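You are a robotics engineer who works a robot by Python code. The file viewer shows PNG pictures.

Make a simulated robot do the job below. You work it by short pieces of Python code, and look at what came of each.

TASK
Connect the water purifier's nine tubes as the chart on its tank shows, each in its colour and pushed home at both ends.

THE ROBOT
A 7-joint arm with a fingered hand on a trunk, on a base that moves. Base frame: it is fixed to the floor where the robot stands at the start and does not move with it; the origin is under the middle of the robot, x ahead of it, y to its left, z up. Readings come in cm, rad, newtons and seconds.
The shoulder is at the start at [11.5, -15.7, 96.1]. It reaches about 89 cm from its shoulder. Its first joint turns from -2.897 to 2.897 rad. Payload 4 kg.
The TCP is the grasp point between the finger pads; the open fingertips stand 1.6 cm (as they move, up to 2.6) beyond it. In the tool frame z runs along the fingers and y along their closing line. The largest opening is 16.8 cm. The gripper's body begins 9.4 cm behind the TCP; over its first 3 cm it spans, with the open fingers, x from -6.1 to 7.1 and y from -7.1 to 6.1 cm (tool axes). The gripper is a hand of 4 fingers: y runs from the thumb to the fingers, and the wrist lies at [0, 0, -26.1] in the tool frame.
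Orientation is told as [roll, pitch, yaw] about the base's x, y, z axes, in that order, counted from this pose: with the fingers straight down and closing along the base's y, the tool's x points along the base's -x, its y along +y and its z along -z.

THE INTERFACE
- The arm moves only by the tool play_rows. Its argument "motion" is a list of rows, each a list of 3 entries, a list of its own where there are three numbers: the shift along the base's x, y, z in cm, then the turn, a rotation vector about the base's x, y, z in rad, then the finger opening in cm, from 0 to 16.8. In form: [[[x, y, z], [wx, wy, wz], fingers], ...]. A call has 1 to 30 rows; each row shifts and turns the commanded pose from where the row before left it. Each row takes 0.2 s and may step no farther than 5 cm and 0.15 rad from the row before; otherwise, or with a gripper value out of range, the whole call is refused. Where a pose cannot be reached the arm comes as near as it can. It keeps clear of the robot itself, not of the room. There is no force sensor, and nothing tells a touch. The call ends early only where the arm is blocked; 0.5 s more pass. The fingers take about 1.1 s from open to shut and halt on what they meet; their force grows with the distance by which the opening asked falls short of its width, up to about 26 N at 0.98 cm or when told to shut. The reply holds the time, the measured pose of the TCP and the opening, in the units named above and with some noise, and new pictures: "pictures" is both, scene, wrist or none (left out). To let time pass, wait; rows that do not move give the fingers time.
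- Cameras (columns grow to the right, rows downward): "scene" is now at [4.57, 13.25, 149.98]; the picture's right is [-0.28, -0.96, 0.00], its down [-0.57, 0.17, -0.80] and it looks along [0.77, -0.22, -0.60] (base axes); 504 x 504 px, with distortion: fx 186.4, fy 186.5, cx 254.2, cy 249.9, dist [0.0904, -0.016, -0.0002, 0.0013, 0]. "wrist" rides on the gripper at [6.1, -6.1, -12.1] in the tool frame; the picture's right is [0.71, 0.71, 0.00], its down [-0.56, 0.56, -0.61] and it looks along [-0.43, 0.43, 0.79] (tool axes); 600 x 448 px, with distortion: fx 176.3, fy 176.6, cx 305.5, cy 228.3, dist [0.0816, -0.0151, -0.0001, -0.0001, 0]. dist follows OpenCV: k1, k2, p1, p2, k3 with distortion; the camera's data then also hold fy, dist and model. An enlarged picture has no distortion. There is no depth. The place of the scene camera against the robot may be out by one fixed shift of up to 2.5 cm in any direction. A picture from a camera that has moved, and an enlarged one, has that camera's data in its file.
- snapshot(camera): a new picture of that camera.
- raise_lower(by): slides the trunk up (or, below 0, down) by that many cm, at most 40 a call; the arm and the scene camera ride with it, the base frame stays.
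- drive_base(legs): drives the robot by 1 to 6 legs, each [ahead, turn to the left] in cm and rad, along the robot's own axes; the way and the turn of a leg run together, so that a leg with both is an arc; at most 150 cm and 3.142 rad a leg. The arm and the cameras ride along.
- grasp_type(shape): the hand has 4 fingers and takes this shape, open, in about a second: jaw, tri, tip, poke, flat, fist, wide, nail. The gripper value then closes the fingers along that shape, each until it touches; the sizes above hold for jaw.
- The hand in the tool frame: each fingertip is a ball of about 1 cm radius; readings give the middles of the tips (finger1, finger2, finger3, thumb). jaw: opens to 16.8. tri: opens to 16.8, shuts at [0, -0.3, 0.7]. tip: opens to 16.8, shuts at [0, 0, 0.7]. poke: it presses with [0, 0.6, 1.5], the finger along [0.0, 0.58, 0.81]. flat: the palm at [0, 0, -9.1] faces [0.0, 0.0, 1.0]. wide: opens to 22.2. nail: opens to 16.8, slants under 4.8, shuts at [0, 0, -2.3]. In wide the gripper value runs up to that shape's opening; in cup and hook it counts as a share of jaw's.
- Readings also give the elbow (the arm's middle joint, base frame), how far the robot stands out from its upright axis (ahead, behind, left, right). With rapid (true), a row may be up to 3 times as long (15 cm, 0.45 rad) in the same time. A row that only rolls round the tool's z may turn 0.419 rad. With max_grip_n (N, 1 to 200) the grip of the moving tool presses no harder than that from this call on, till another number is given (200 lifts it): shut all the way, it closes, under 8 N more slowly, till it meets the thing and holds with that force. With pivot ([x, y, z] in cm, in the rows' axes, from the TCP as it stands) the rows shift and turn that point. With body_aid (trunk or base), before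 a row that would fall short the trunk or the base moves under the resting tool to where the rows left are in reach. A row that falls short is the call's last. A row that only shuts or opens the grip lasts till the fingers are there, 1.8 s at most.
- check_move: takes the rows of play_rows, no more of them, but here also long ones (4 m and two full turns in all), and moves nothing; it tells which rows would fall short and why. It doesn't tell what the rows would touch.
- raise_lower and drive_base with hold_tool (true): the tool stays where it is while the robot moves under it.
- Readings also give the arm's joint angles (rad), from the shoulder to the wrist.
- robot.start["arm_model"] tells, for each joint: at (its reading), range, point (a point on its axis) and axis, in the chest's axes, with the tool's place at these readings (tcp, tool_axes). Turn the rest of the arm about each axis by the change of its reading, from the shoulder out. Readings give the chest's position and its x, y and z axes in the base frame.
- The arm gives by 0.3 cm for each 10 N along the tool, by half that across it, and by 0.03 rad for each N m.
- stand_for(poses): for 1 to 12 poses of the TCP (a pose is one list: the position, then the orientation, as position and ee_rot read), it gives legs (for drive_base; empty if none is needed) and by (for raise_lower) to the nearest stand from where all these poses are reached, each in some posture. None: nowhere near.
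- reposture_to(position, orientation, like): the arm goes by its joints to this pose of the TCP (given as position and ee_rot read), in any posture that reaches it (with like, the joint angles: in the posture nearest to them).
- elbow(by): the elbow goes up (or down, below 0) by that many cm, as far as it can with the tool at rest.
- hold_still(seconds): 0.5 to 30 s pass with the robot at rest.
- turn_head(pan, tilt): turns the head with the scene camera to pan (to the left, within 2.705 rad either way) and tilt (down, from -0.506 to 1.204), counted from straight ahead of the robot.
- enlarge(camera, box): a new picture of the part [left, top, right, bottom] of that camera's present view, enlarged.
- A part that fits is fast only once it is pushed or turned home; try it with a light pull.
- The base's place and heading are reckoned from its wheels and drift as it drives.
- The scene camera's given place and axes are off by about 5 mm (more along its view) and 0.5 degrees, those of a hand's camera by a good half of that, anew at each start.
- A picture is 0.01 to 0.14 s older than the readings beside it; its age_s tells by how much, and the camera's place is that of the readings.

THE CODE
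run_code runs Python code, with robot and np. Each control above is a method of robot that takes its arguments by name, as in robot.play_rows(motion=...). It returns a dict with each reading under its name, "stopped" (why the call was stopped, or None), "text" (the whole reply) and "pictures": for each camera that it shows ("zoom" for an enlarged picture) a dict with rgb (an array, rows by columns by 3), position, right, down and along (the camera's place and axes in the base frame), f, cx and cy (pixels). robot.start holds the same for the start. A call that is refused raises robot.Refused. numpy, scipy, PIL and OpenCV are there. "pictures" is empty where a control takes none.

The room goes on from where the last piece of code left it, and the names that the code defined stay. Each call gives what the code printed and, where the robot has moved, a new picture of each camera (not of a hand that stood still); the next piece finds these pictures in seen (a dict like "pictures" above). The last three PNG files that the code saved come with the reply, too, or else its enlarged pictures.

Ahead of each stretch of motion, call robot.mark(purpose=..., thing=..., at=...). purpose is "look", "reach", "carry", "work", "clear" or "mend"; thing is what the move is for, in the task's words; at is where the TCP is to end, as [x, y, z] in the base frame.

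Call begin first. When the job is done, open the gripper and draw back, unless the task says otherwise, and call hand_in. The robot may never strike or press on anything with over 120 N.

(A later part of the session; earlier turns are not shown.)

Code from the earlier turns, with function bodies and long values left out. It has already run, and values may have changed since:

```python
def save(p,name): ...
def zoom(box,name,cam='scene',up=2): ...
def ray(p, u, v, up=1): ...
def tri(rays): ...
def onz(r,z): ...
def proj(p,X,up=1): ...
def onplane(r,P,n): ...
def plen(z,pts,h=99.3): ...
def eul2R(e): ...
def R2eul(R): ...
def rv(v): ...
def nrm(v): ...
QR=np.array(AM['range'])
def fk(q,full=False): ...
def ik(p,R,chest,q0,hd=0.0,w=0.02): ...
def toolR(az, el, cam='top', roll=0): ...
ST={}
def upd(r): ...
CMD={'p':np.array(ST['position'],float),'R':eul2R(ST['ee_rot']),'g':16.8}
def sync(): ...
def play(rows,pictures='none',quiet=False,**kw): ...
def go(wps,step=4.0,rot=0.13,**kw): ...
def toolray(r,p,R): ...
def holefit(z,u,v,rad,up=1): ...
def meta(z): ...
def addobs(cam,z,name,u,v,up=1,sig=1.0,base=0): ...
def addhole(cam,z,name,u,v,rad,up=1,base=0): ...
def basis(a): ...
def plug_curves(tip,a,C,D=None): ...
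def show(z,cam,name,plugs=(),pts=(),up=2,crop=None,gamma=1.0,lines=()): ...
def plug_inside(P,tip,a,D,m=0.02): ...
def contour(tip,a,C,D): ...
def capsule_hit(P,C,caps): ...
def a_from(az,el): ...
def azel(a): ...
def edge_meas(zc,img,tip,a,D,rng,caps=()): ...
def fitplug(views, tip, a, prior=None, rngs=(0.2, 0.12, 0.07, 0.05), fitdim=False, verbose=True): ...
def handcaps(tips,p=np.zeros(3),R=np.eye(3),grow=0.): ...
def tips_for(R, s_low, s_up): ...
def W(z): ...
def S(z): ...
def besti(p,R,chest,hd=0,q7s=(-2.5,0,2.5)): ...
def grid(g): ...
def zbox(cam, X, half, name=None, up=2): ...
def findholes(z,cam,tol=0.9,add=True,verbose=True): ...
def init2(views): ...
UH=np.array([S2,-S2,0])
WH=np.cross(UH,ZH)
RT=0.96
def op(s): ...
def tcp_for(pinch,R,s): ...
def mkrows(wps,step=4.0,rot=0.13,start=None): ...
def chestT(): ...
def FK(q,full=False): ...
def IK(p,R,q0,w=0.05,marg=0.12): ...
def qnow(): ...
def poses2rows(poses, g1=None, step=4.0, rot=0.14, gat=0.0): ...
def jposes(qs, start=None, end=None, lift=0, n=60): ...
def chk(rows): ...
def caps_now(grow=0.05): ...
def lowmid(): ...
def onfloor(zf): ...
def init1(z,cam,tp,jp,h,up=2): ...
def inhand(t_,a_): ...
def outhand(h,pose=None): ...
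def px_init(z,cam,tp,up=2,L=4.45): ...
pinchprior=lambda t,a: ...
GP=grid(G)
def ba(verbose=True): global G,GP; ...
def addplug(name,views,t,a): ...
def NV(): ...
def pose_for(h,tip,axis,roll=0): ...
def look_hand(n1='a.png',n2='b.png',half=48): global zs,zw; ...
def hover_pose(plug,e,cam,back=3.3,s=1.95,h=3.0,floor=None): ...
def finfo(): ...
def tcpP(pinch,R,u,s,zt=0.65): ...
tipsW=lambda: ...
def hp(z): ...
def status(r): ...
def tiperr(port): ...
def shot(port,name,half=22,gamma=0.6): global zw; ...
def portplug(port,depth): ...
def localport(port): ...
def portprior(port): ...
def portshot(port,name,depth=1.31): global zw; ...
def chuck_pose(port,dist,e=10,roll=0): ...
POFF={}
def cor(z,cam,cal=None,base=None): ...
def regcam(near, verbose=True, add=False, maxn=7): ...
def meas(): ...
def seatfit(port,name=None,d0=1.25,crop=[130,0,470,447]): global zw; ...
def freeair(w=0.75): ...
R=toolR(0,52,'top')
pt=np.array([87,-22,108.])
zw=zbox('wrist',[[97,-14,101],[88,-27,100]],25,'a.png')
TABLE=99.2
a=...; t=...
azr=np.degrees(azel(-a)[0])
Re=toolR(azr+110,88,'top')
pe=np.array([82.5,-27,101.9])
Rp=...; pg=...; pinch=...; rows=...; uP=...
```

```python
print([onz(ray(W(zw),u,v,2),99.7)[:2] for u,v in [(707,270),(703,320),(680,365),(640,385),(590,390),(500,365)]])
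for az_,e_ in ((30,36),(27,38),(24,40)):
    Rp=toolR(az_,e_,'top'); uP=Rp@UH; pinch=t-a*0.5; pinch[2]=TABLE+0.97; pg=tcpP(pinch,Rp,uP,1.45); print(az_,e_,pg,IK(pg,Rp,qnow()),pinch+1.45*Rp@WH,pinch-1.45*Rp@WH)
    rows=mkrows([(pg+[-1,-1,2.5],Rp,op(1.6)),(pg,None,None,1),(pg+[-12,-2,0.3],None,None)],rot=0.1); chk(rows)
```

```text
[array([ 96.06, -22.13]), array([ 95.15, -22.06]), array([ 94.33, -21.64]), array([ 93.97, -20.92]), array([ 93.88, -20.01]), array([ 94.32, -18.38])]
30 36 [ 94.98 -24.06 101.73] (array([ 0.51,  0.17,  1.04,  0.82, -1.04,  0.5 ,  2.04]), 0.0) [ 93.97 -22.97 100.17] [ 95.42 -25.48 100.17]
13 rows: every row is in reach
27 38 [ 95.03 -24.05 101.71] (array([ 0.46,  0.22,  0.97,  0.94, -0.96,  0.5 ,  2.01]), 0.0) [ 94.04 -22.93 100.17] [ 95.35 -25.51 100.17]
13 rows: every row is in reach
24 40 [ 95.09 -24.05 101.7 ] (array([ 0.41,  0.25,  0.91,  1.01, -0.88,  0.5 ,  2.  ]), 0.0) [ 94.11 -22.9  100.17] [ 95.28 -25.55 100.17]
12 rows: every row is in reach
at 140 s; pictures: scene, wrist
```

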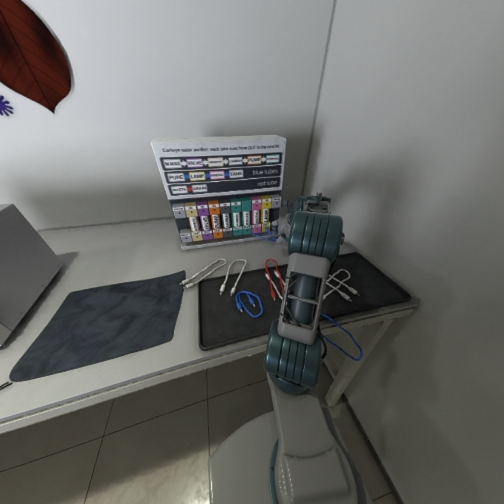

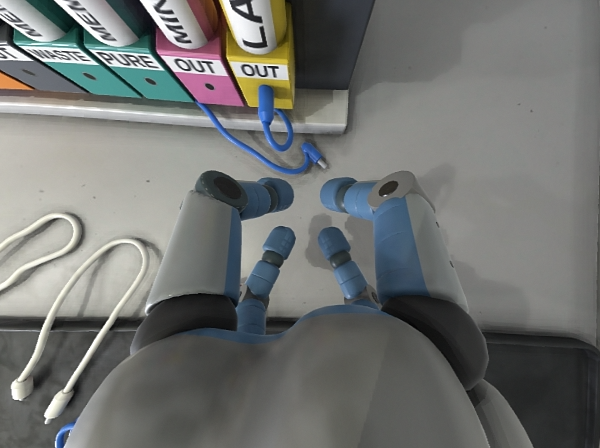

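```python
from PIL import Image
s=robot.snapshot(camera='scene')['pictures']['scene']; Image.fromarray(s['rgb']).resize((1008,1008),Image.LANCZOS).save('s.png')
w=robot.snapshot(camera='wrist')['pictures']['wrist']; Image.fromarray(w['rgb']).resize((1200,896),Image.LANCZOS).save('w.png')
```

```text
at 140 s; pictures: s.png, w.png
```

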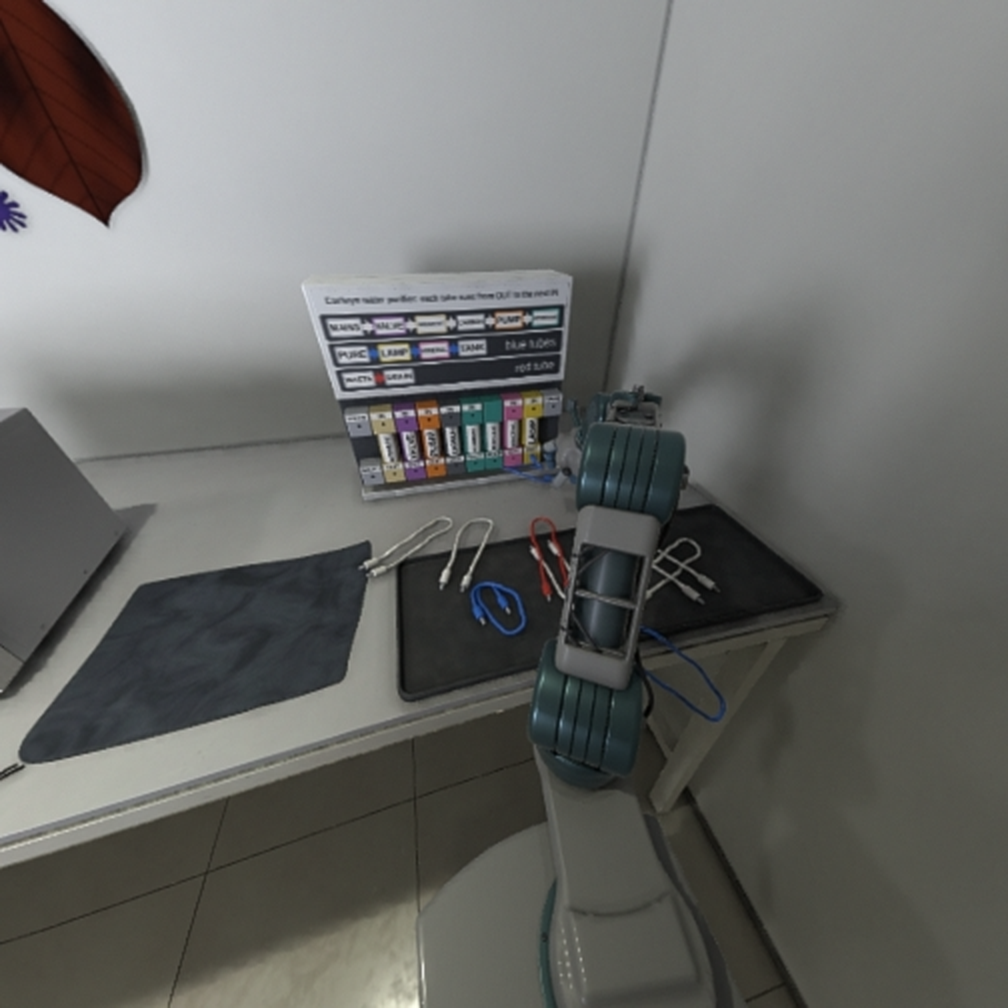

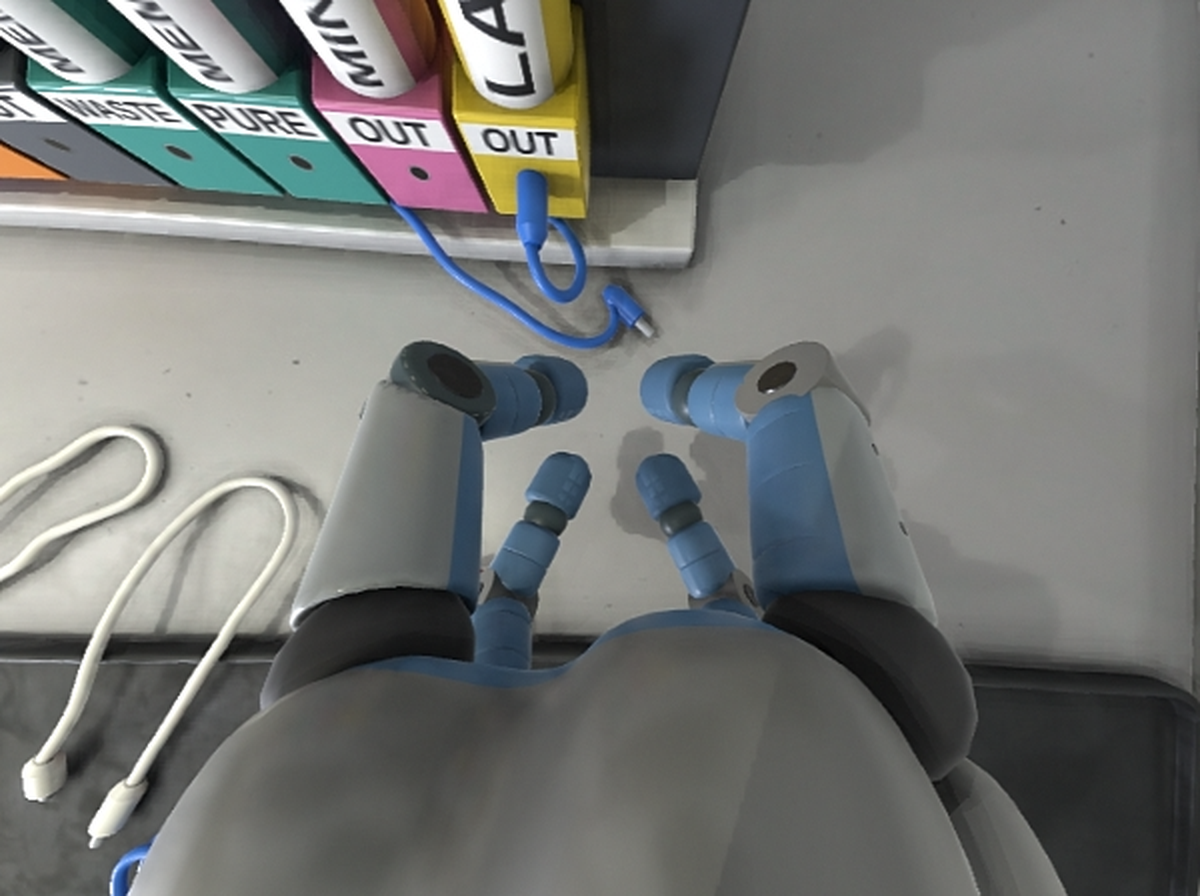

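```python
print(t,a,np.degrees(azel(a)))
zw=zbox('wrist',[t,t-a*4],25); show(zw,'w','a.png',[(t,a)],gamma=0.8)
zw2=zbox('wrist',[t,GP['B8'],GP['B6']],30); show(zw2,'w','b.png',gamma=0.7)
print(ST)
```

```text
[ 94.34 -24.58  99.97] [-0.7  -0.71  0.03] [-134.79    1.55]
{'position': [86.85, -22.03, 108.02], 'ee_rot': [-0.505, 0.451, 2.239], 'gripper_width': 3.77, 'fingertips': [[2.91, -0.02, 0.7], [0.01, 2.91, 0.73], [-2.84, 0.02, 0.71], [0.0, -2.78, 0.73]], 'joint angles': [0.157, 0.431, 0.326, 1.576, -0.436, 0.614, 2.131], 'robot x, y, heading': [13.73, -0.3, -0.005], 'chest position': [14.0, -0.06, 110.68], 'chest axes': [[1.0, -0.0036, 0.0001], [0.0036, 1.0, -0.0002], [-0.0001, 0.0003, 1.0]], 'elbow': [45.94, -9.2, 134.27], 'shape': 'jaw', 'trunk travel left (down, up)': [-59.0, 0.0], 't': 139.7}
at 140 s; pictures: a.png, b.png
```

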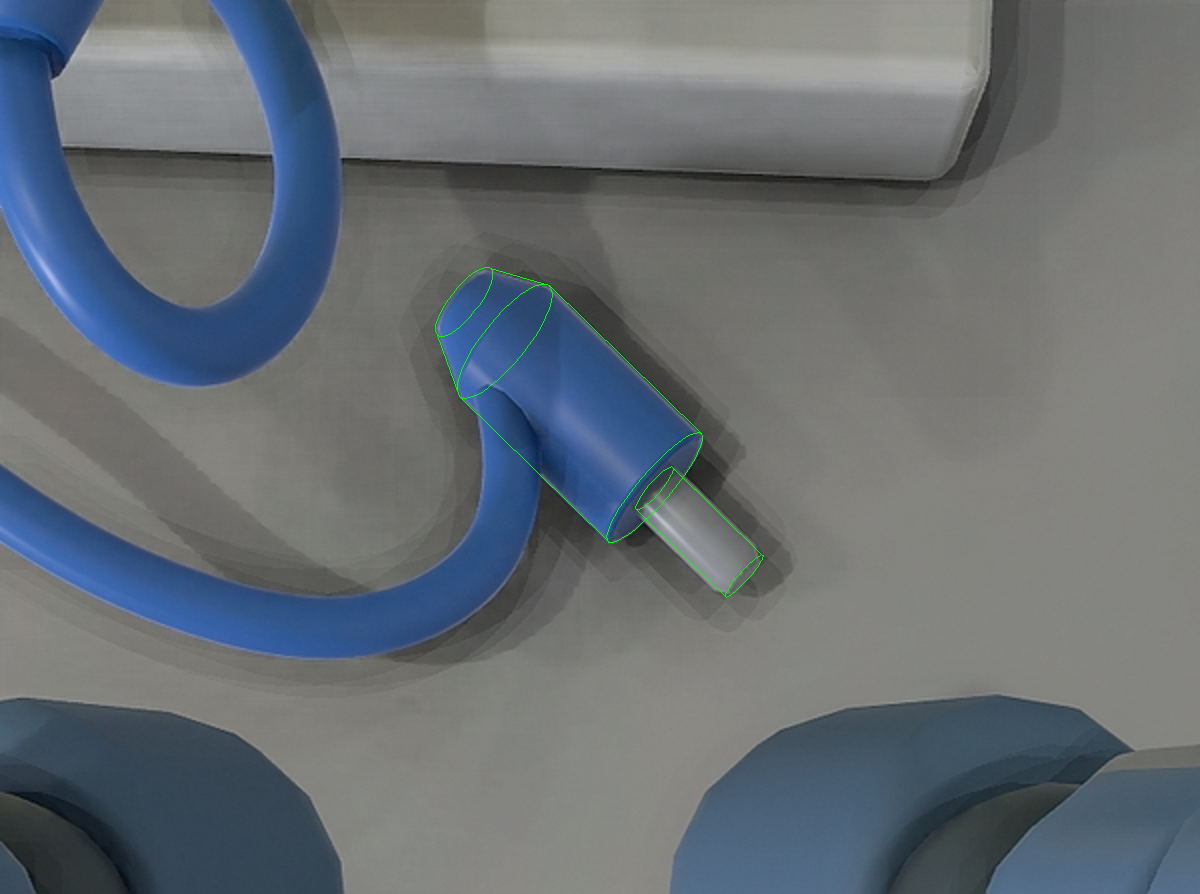

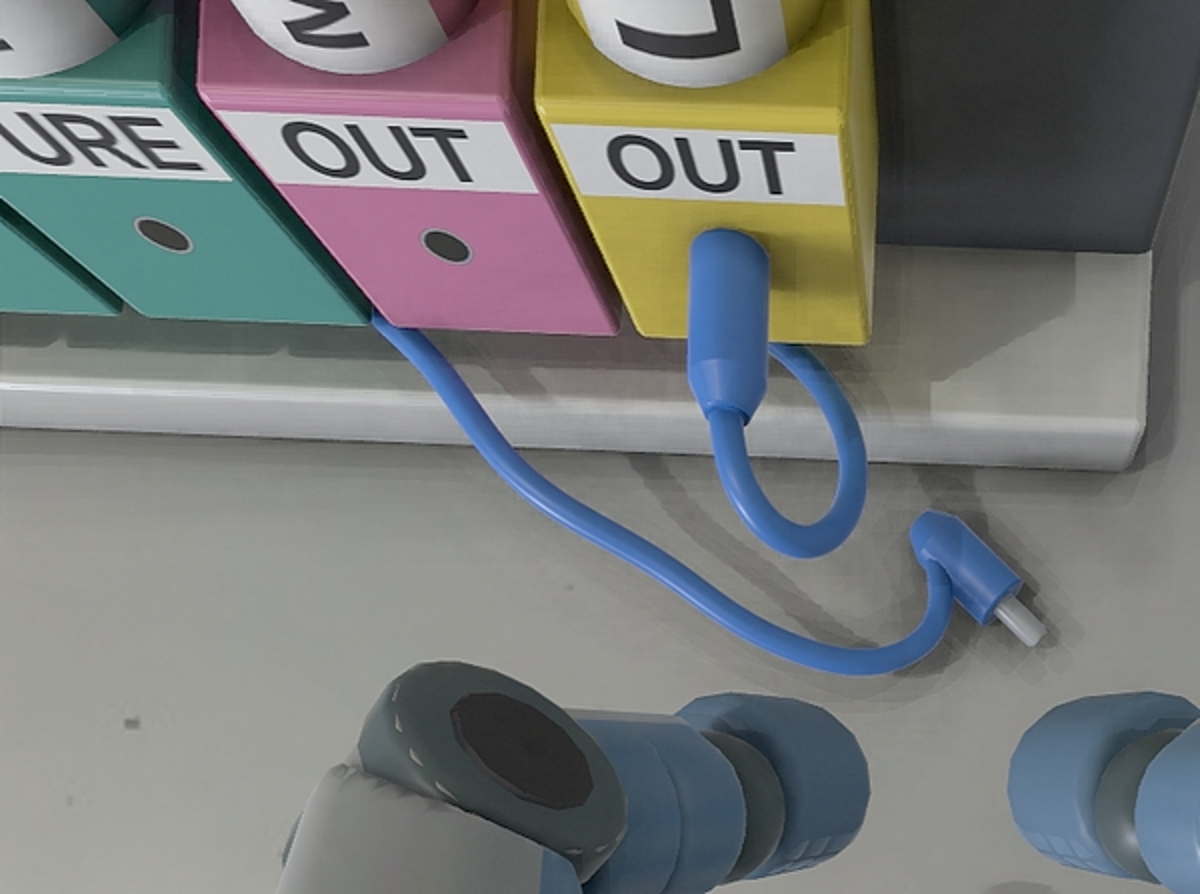

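```python
print('RT',RT,'QR',QR.T, 'shoulder',FK(qnow(),True)[2])
def tips_for(s): 
    r=s*np.sqrt(2); return [[r,0,.7],[0,r,.7],[-r,0,.7],[0,-r,.7]]
def segdist(P,caps):
    P=np.atleast_2d(P); out=[]
    for A,B_,r in caps:
        d=B_-A; tt=np.clip((P-A)@d/(d@d),0,1); out.append((np.linalg.norm(P-A-tt[:,None]*d,axis=1)-r).min())
    return np.array(out)
R=toolR(30,36,'top'); u=R@UH; pinch=t-a*0.3; pinch[2]=TABLE+0.97
pg=tcpP(pinch,R,u,1.5); print(pg,op(1.5))
caps=handcaps(tips_for(1.5),pg,R)
B8pts=np.array([GP['B8']-NV()*d for d in np.linspace(0,3,7)])
print('B8 plug clearance',(segdist(B8pts,caps)-0.7).min())
print('lowest',min(min(A[2],B_[2])-r for A,B_,r in caps[2::4]))
# tray's far edge
w=robot.snapshot(camera='wrist')['pictures']['wrist']
for px in [(980,662),(1140,672),(560,645),(200,655)]: print(onz(ray(W(w),*px,2),100.3))
hov=pg+[-0.6,-0.5,2.2]
rows=mkrows([(hov,R,op(1.5))]); chk(rows)
print(IK(pg,R,qnow()))
```

```text
RT 0.96 QR [[-2.86 -2.36 -1.47  0.03 -1.47 -2.01 -3.  ]
 [ 2.86  2.36  2.06  2.57  1.47  2.01  3.  ]] shoulder [[ 20.    -0.09  94.71]
 [ 36.38  -2.74 102.71]
 [ 36.38  -2.74 110.69]
 [ 46.18  -9.31 134.38]
 [ 63.75 -21.12 130.91]
 [ 70.85 -22.07 128.7 ]
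 [ 75.18 -22.07 123.2 ]]
[ 94.86 -24.19 101.77] 2.3226406871192857
B8 plug clearance 2.6537577594177666
lowest 99.67850266916639
[ 74.52 -43.74 100.3 ]
[ 74.27 -52.39 100.3 ]
[ 74.85 -18.79 100.3 ]
[ 74.88   2.11 100.3 ]
5 rows: every row is in reach
(array([ 0.51,  0.17,  1.04,  0.82, -1.05,  0.5 ,  2.04]), 0.0)
at 140 s; pictures: scene, wrist
```

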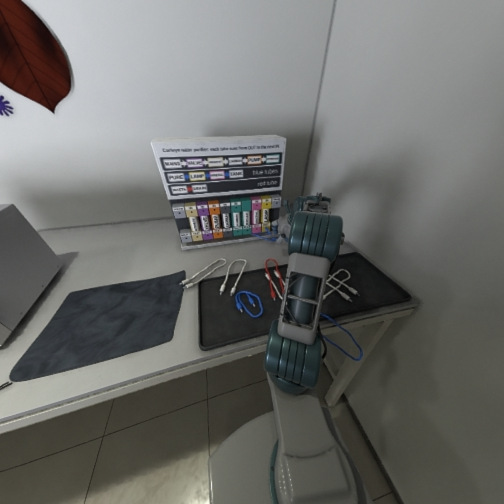

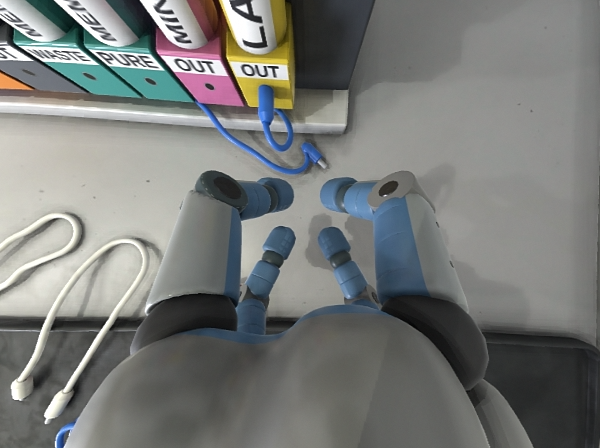

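```python
robot.mark(purpose='mend',thing='blue tube, second plug (folded back)',at=pg.round(1).tolist())
hov=pg+[-0.5,-0.4,1.5]
r=go([(hov,R,op(1.5))],rot=0.14)
freeair()
zw1=zbox('wrist',[t,t-a*4],35)
t1,a1=fitplug([(zw1,'w',caps_now(0.15))],t,a,prior=onfloor(TABLE))
show(zw1,'w','a.png',[(t1,a1)],pts=[pinch],gamma=0.8); finfo()
```

```text
t 141.2 stop None cmd [ 94.36 -24.59 103.27] read-cmd [-0.25  0.09  0.18] g 2.46 q [ 0.53  0.17  1.02  0.79 -1.08  0.53  2.09]
   err [-0.15  0.04  0.23] [-0.  0.  0.]
fit tip [ 94.34 -24.77 100.07] az,el [-134.1    3.4] n [59] med 0.53 sd [0.02 0.01 0.08] [0.25 0.64] {}
g 2.46 tips(u,w,z): cam side [ 1.42 -1.45  0.67] [1.52 1.51 0.57] far side [-1.36 -1.4   0.59] [-1.43  1.46  0.54] z world [104.08 101.88 101.85 104.22]
at 141 s; pictures: scene, wrist, a.png
```

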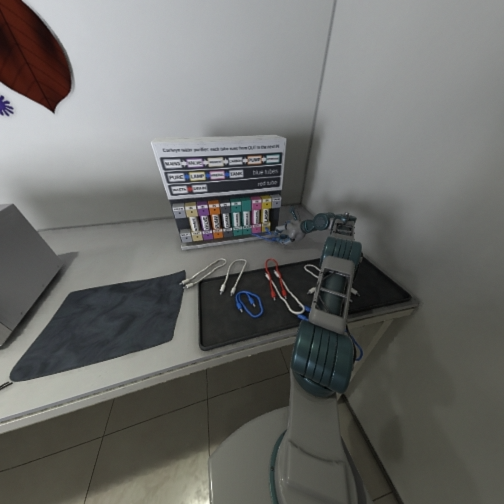

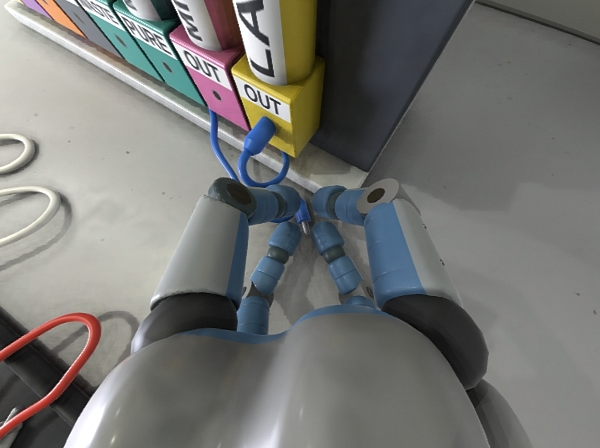

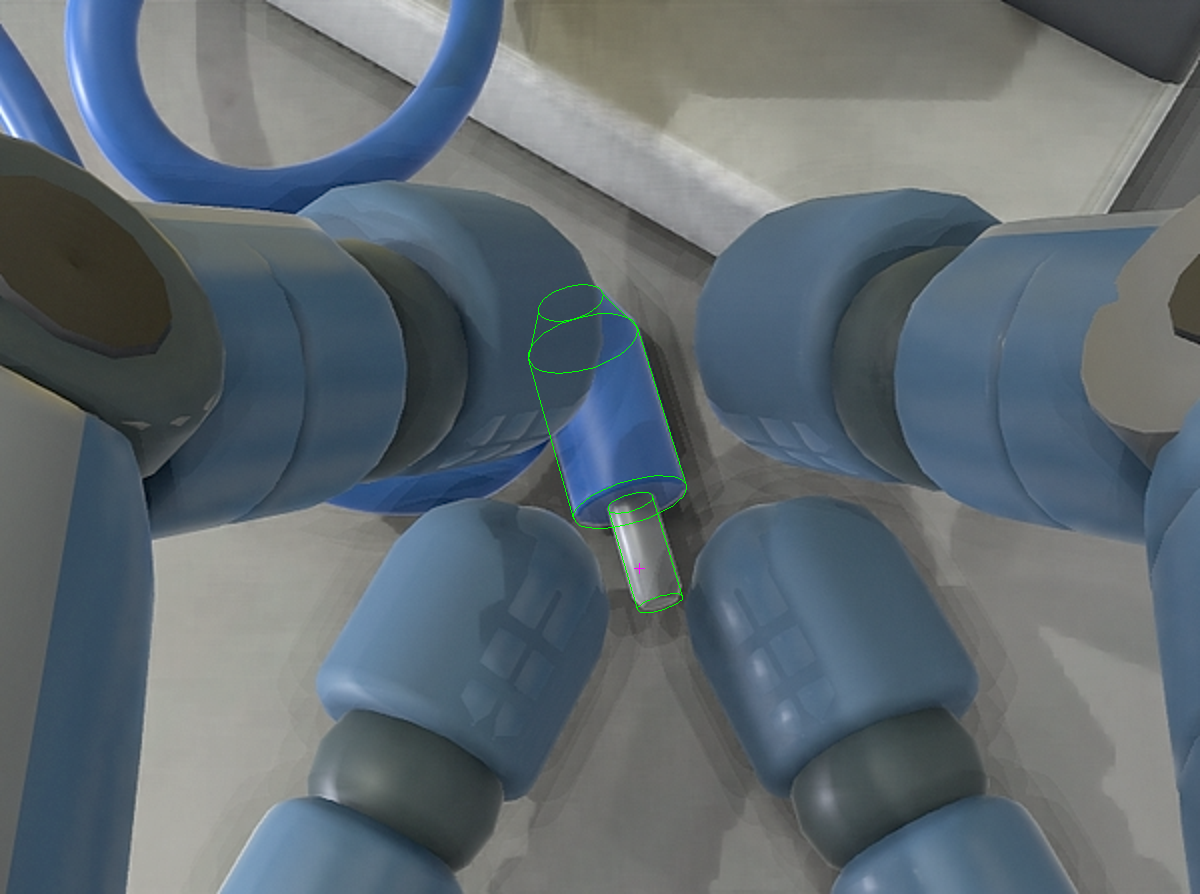

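```python
pinch=t1-a1*0.35; lm=lowmid(); d=pinch-lm; d[2]=TABLE+0.96-0.3-lm[2]; print(d)
r=go([(CMD['p']+d,None,None,1.2)]); finfo()
zw1=zbox('wrist',[t1,t1-a1*4],35); show(zw1,'w','a.png',[(t1,a1)],pts=[lowmid()],gamma=0.8)
```

```text
[ 0.59  0.21 -2.01]
t 141.9 stop None cmd [ 94.95 -24.37 101.26] read-cmd [-0.23  0.03  0.3 ] g 2.44 q [ 0.52  0.18  1.05  0.81 -1.05  0.5   2.04]
   err [-0.1   0.03  0.32] [-0. -0.  0.]
g 2.44 tips(u,w,z): cam side [ 1.52 -1.46  0.64] [1.52 1.51 0.57] far side [-1.36 -1.4   0.59] [-1.43  1.46  0.54] z world [102.45 100.14 100.11 102.48]
at 142 s; pictures: scene, wrist, a.png
```

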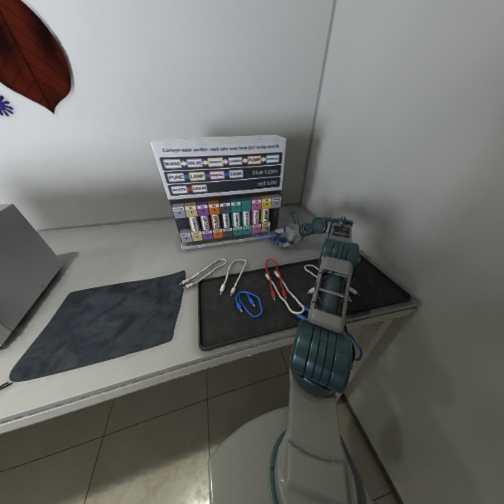

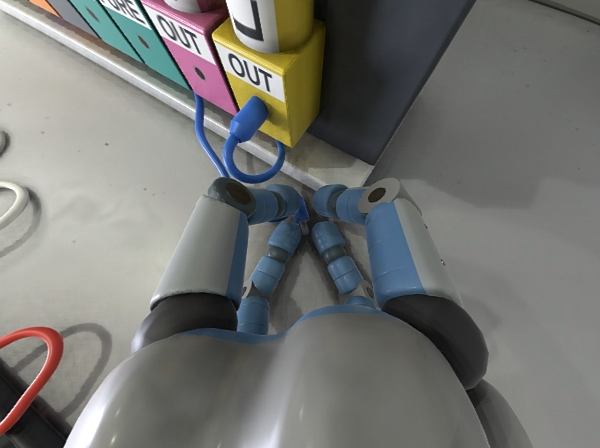

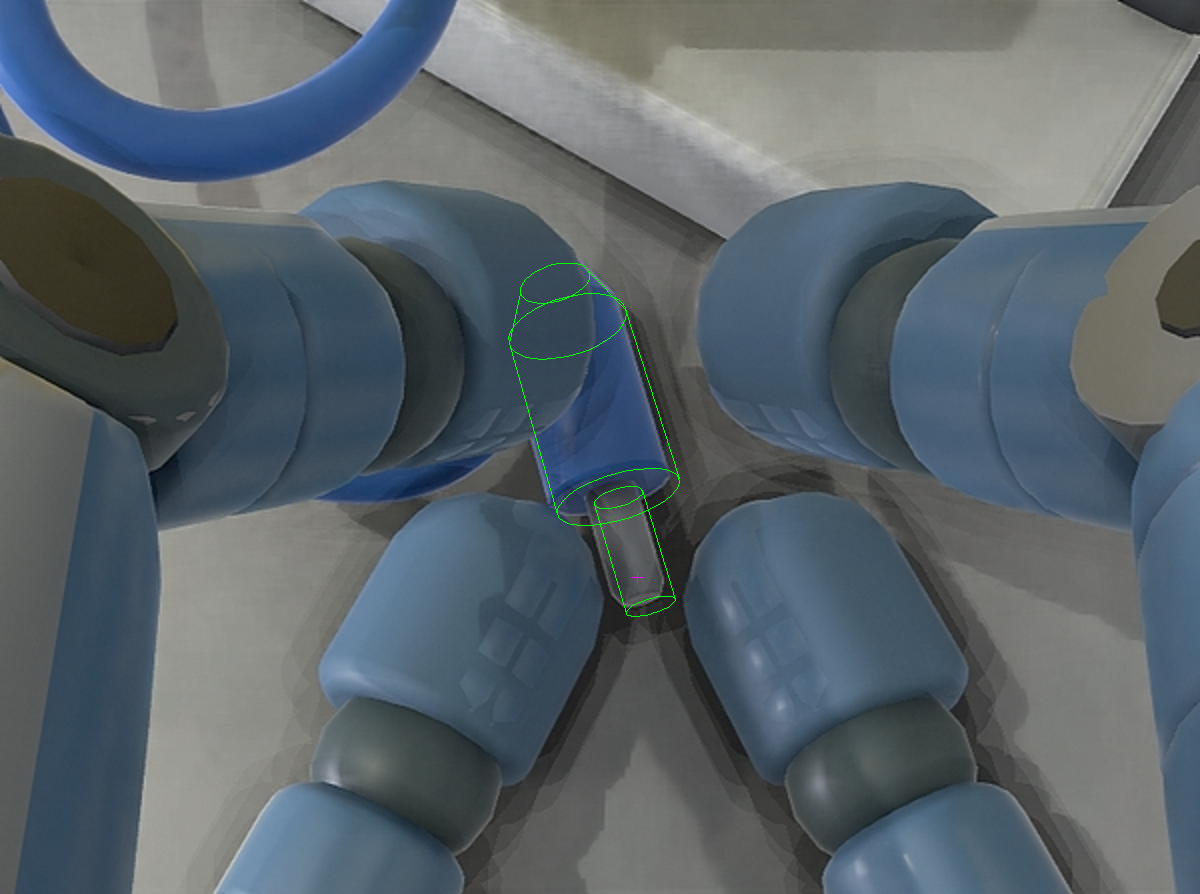

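```python
r=go([(CMD['p']+[-0.05,0.0,-0.25],None,None),(None,None,0.4)],max_grip_n=10); finfo()
zw1=zbox('wrist',[t1,t1-a1*4],35); show(zw1,'w','a.png',[],pts=[lowmid()],gamma=0.7)
```

```text
t 144.1 stop None cmd [ 94.9  -24.37 101.01] read-cmd [-0.15 -0.03  0.06] g 0.38 q [ 0.51  0.18  1.05  0.83 -1.04  0.5   2.03]
   err [-0.11  0.12  0.18] [ 0. -0. -0.]
g 0.38 tips(u,w,z): cam side [ 0.83 -0.84  0.71] [0.8  0.88 0.68] far side [-0.93 -0.9   0.69] [-0.9   0.9   0.72] z world [101.45 100.04 100.04 101.44]
at 144 s; pictures: scene, wrist, a.png
```

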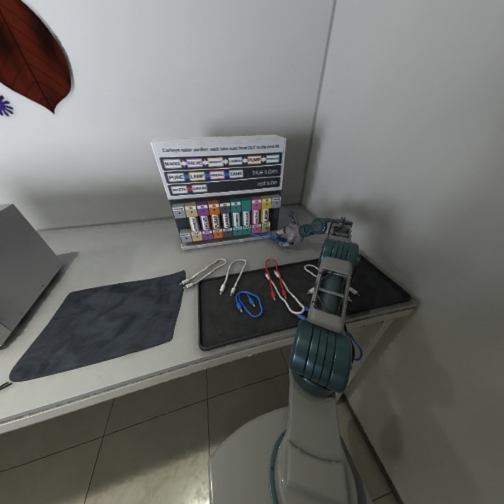

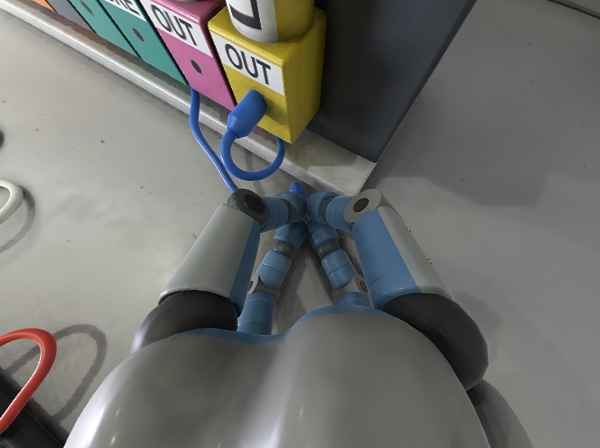

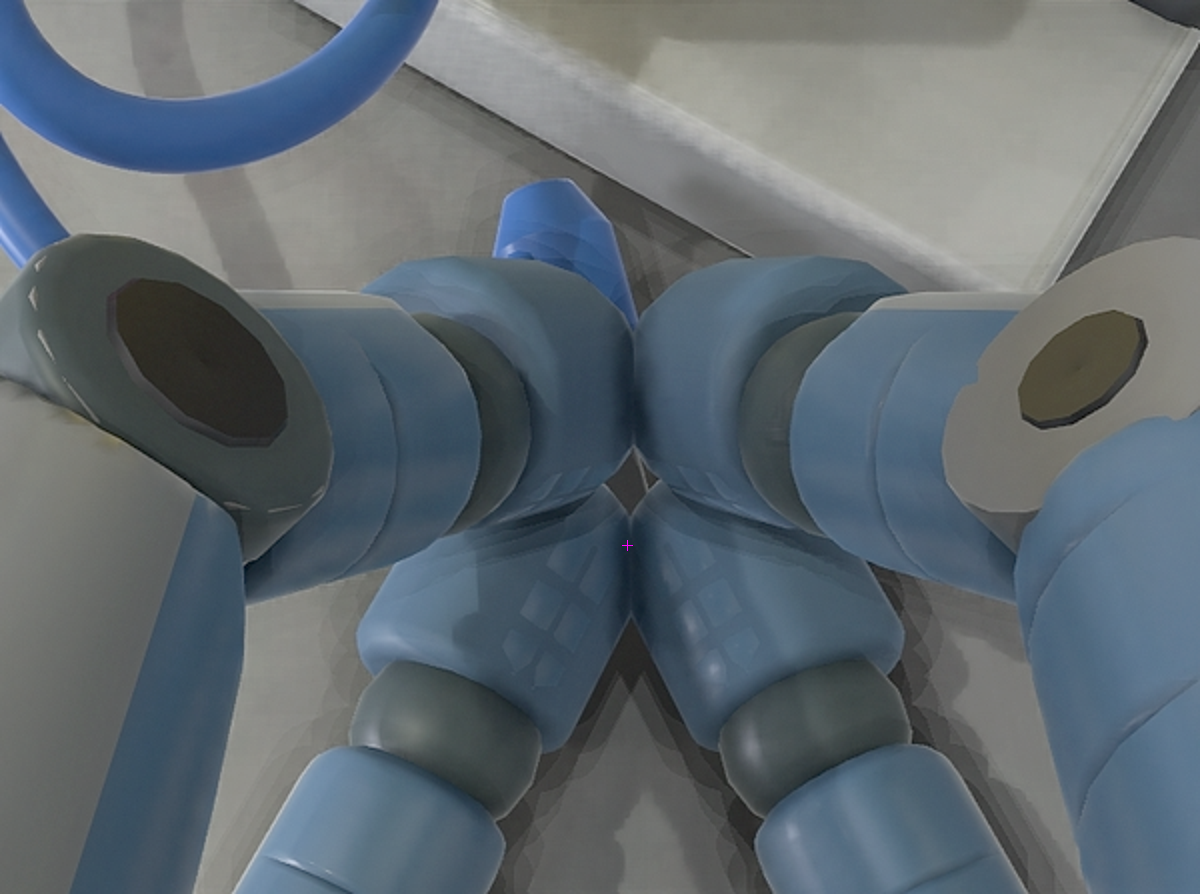

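```python
j=onz(ray(W(zw1),535,200,2),TABLE+0.75); print('junction',j,'old',t1-a1*4.11,'lowmid',lowmid(),np.linalg.norm((j-lowmid())[:2]))
zs=zbox('scene',[lowmid()],22); show(zs,'s','b.png',pts=[lowmid()],gamma=0.8)
```

```text
junction [ 97.94 -21.18  99.95] old [ 97.2  -21.83  99.83] lowmid [ 94.82 -24.23 100.04] 4.366182902868033
at 144 s; pictures: b.png
```

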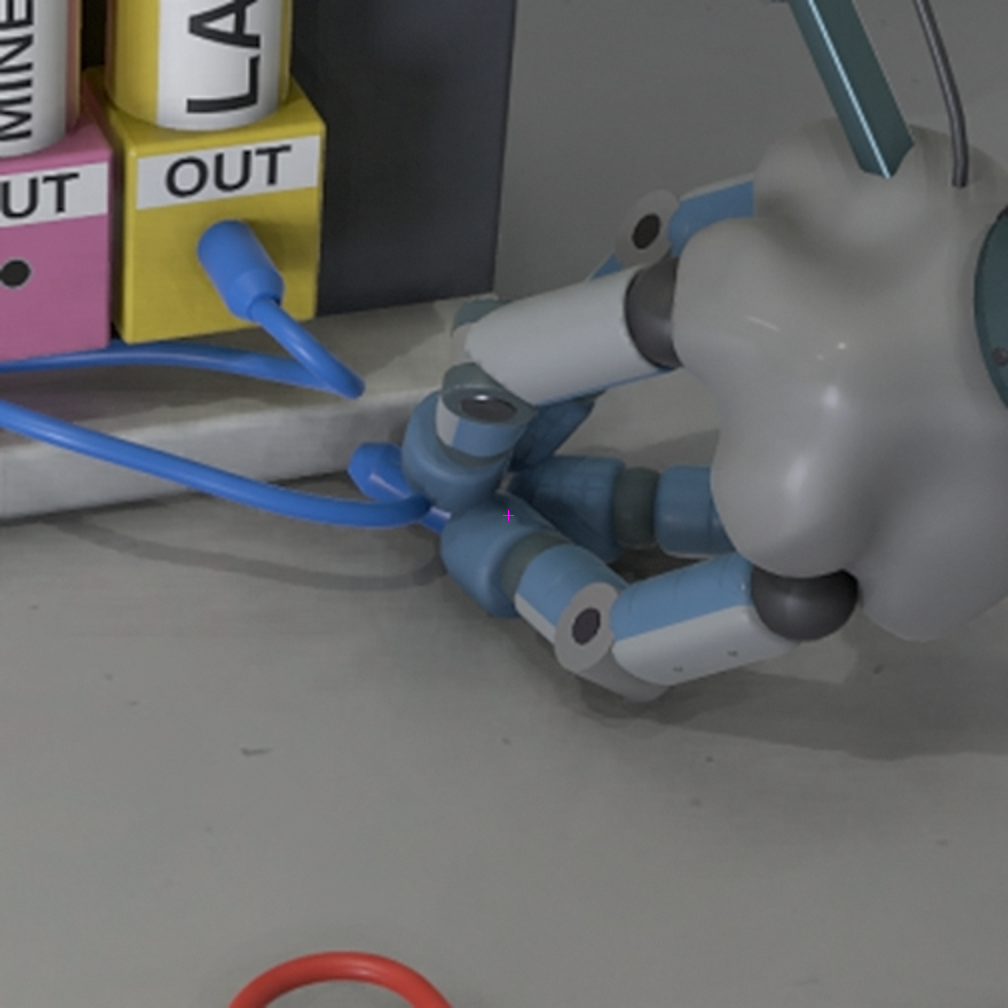

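```python
robot.mark(purpose='mend',thing='blue tube, second plug',at=[82,-27,102])
r=go([(CMD['p']+[-2.2,-1.2,0.25],None,None,0.9)]); finfo()
zw1=zbox('wrist',[t1,t1-a1*4],45); show(zw1,'w','a.png',[],pts=[lowmid()],gamma=0.7)
zs=zbox('scene',[lowmid()],22); show(zs,'s','b.png',pts=[lowmid()],gamma=0.8)
```

```text
t 145.2 stop None cmd [ 92.7  -25.57 101.26] read-cmd [-0.19  0.11  0.19] g 0.38 q [ 0.51  0.24  0.98  0.96 -1.06  0.48  1.96]
   err [-0.07  0.18 -0.06] [ 0. -0.  0.]
g 0.38 tips(u,w,z): cam side [ 0.83 -0.85  0.77] [0.8  0.88 0.68] far side [-0.93 -0.9   0.69] [-0.87  0.86  0.68] z world [101.43 100.05 100.1  101.45]
at 145 s; pictures: scene, wrist, a.png, b.png
```

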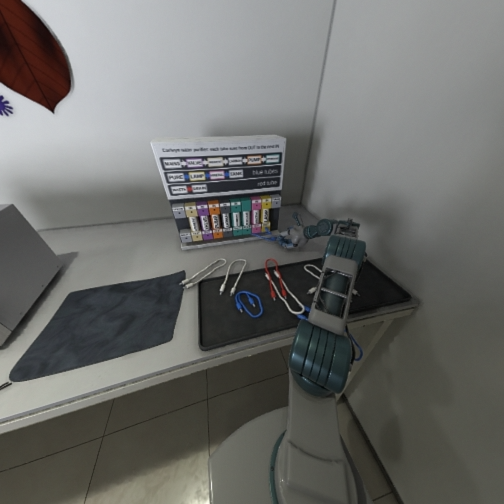

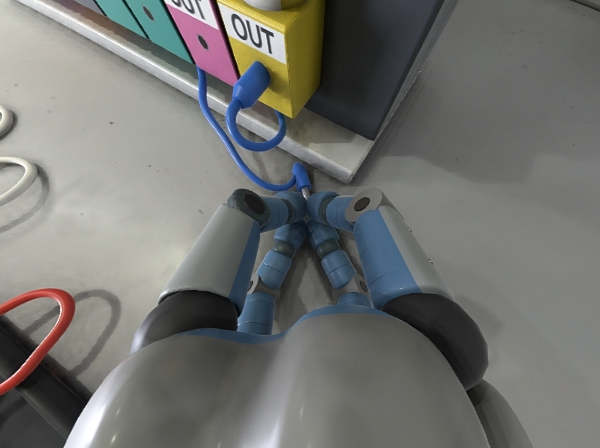

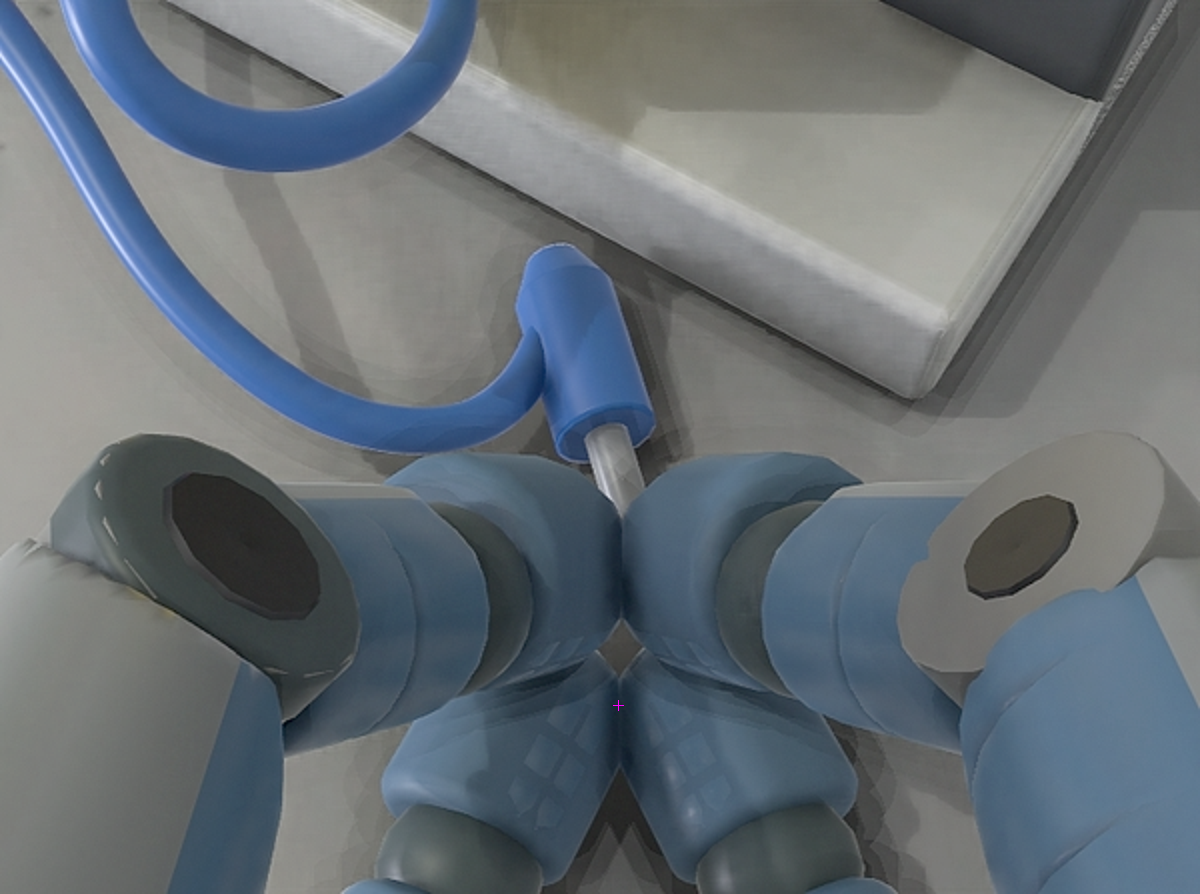

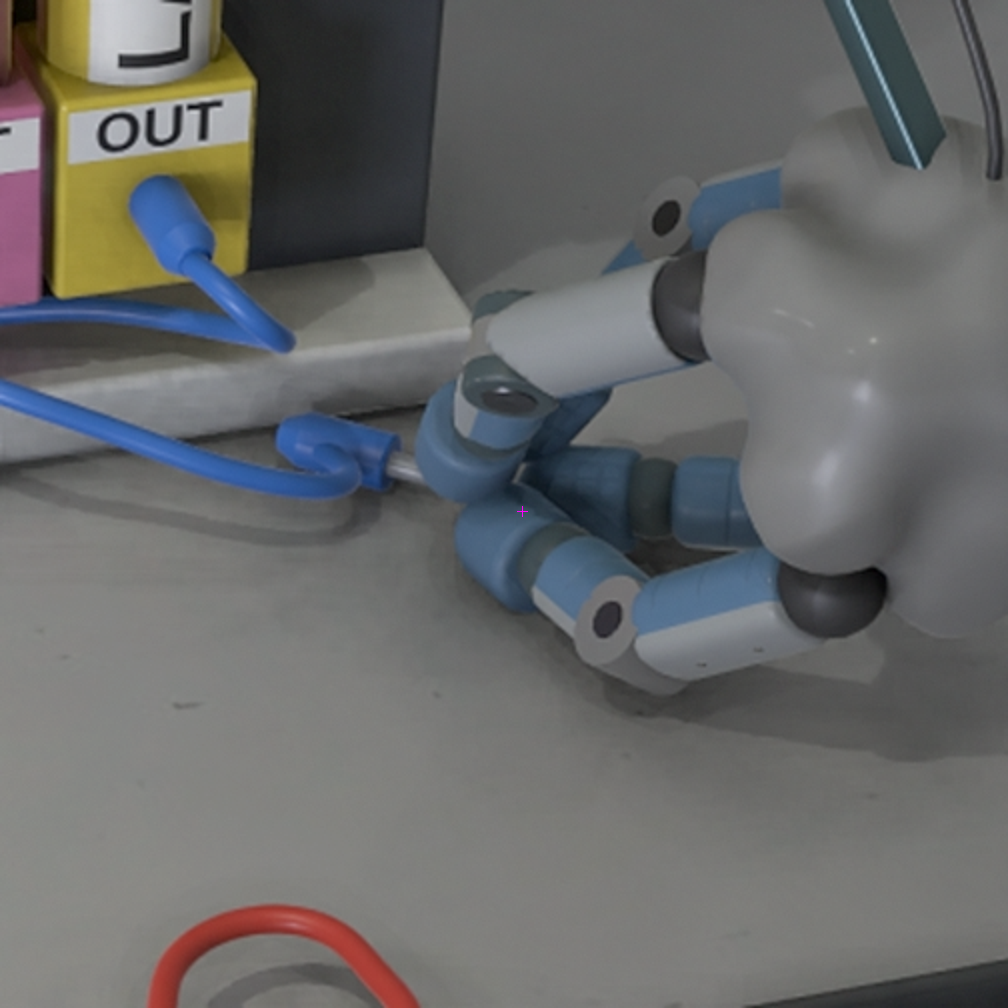

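```python
t0=t1-a1*0.8
t2,a2=fitplug([(zw1,'w',caps_now(0.1))],t0,a1,prior=onfloor(TABLE),rngs=(.3,.2,.12,.07,.05))
# tube points: wrist pixels vs scene pixels
wp=[(530,345),(505,395),(465,422),(410,432),(330,412),(250,365),(170,285),(100,170),(30,55)]
cur=np.array([(322,458),(343,465),(340,478),(315,485),(250,480),(180,463),(100,432),(0,390)],float)
from scipy.interpolate import splprep,splev
tck,_=splprep(cur.T,s=0); cc=np.array(splev(np.linspace(0,1,200),tck)).T
rs=[ray(S(zs),*c,2) for c in cc]
TP=[]
for p_ in wp:
    rw=ray(W(zw1),*p_,2); res=[tri([rw,r_]) for r_ in rs]; k=int(np.argmin([sum(e) for X,e in res])); print(p_,res[k],k); TP.append(res[k][0])
show(zw1,'w','a.png',[(t2,a2)],gamma=0.7); show(zs,'s','b.png',[(t2,a2)],gamma=0.8)
for px in [(915,395),(600,230),(300,75)]: print('plate foot',onz(ray(W(zw1),*px,2),TABLE))
```

```text
fit tip [ 94.97 -24.27  99.87] az,el [-134.2    0.7] n [73] med 0.54 sd [0.03 0.02 0.07] [0.23 0.59] {}
(530, 345) (array([ 97.1 , -21.32,  98.78]), [0.0, 0.0]) 45
(505, 395) (array([ 95.51, -22.02, 100.31]), [0.0, 0.0]) 9
(465, 422) (array([ 94.92, -21.77, 100.3 ]), [0.0, 0.0]) 17
(410, 432) (array([ 94.21, -21.49, 100.9 ]), [0.0, 0.0]) 15
(330, 412) (array([ 93.58, -20.97, 101.88]), [0.0, 0.0]) 4
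(250, 365) (array([ 93.85, -19.44, 101.26]), [0.0, 0.0]) 56
(170, 285) (array([ 94.13, -18.18, 101.62]), [0.01, 0.01]) 85
(100, 170) (array([ 94.86, -16.78, 102.03]), [0.01, 0.01]) 121
(30, 55) (array([ 95.51, -15.51, 102.58]), [0.01, 0.01]) 155
plate foot [ 98.92 -26.56  99.2 ]
plate foot [ 99.04 -21.37  99.2 ]
plate foot [ 99.13 -16.03  99.2 ]
at 145 s; pictures: a.png, b.png
```

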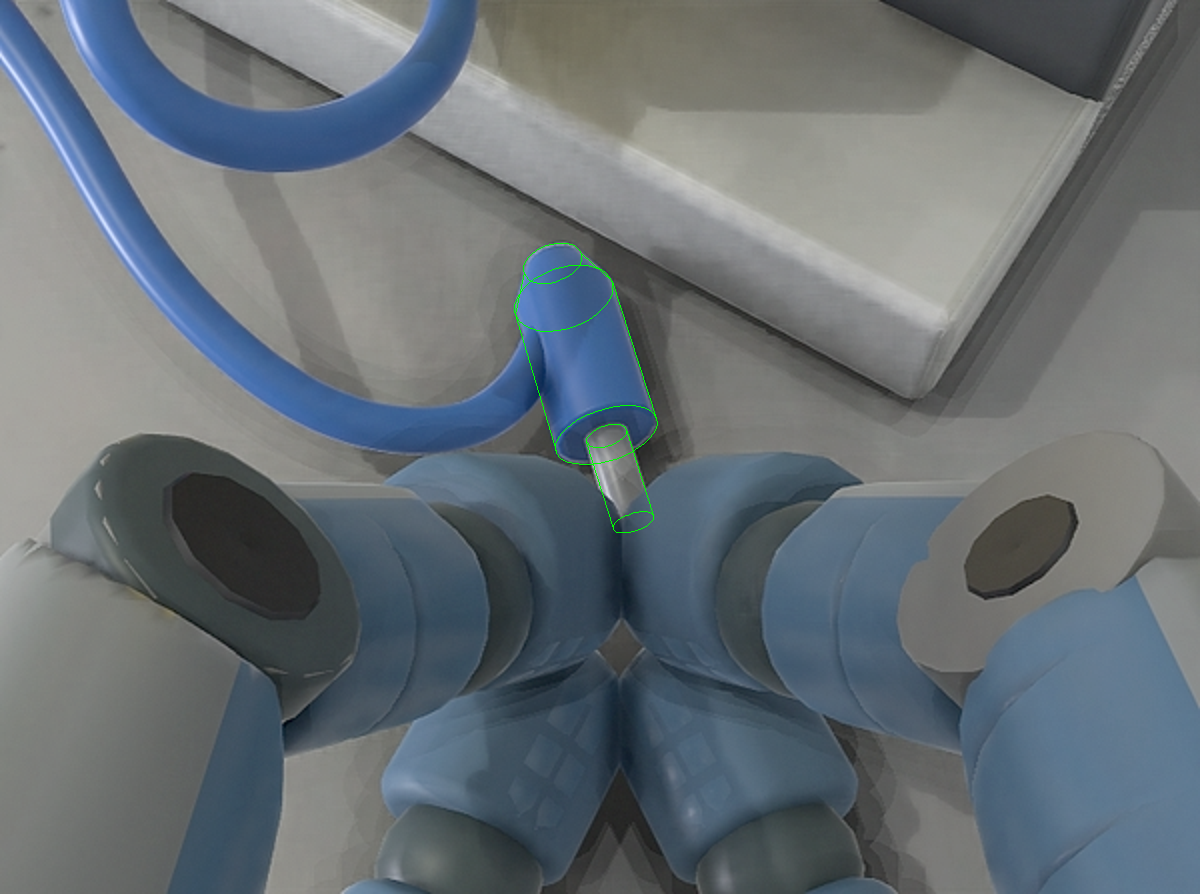

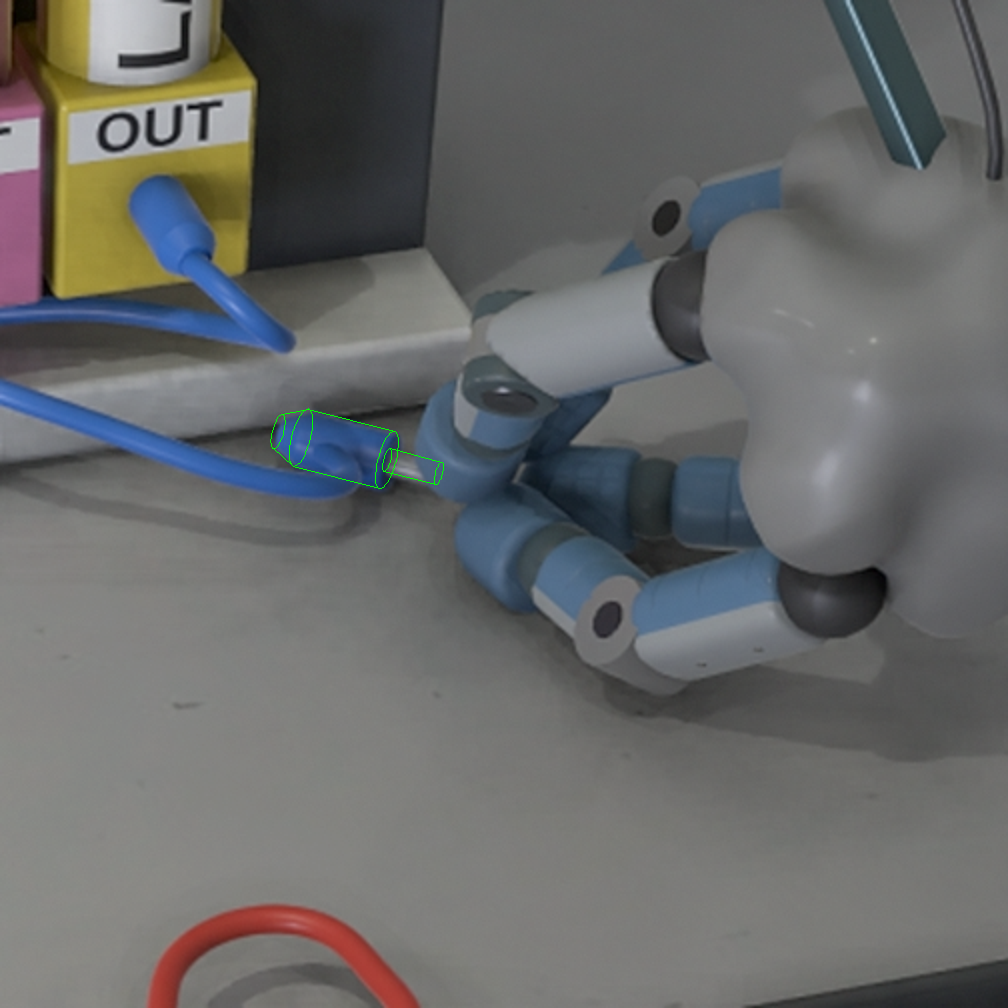

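```python
zw2=zbox('wrist',[GP['B8'],t2,GP['B7']],25); show(zw2,'w','a.png',gamma=0.7)
def curve_tri(zw_,wp,zs_,sp,ks=None):
    tck,_=splprep(np.array(sp,float).T,s=0,k=min(3,len(sp)-1)); cc=np.array(splev(np.linspace(0,1,150),tck)).T
    rs=[ray(S(zs_),*c,2) for c in cc]; out=[]
    for p_ in wp:
        rw=ray(W(zw_),*p_,2); res=[tri([rw,r_]) for r_ in rs]; e=np.array([sum(e) for X,e in res])
        mins=[k for k in range(len(e)) if e[k]<=e[max(0,k-2):k+3].min() and e[k]<0.15]
        seen_=[]; 
        for k in mins:
            if not seen_ or k-seen_[-1]>4: seen_.append(k)
        print(p_,[(k,res[k][0].round(2).tolist()) for k in seen_])
curve_tri(zw1,[(80,10),(130,100),(200,138),(270,145),(350,130),(420,85),(455,20)],zs,[(190,265),(230,290),(265,322),(285,345),(250,338),(180,322),(100,310),(0,315)])
```

```text
(80, 10) [(23, [94.32, -18.81, 105.94]), (75, [94.79, -18.06, 105.14])]
(130, 100) [(35, [94.03, -19.34, 105.4]), (59, [94.28, -18.96, 104.97])]
(200, 138) [(39, [94.31, -19.73, 104.88]), (53, [94.44, -19.54, 104.62])]
(270, 145) [(41, [94.84, -20.04, 104.41]), (51, [94.95, -19.91, 104.21])]
(350, 130) [(39, [95.72, -20.31, 103.94]), (53, [95.88, -20.14, 103.65])]
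(420, 85) [(34, [96.82, -20.43, 103.61]), (59, [97.17, -20.11, 103.07])]
(455, 20) [(26, [97.74, -20.31, 103.59]), (72, [98.51, -19.69, 102.62])]
at 145 s; pictures: a.png
```

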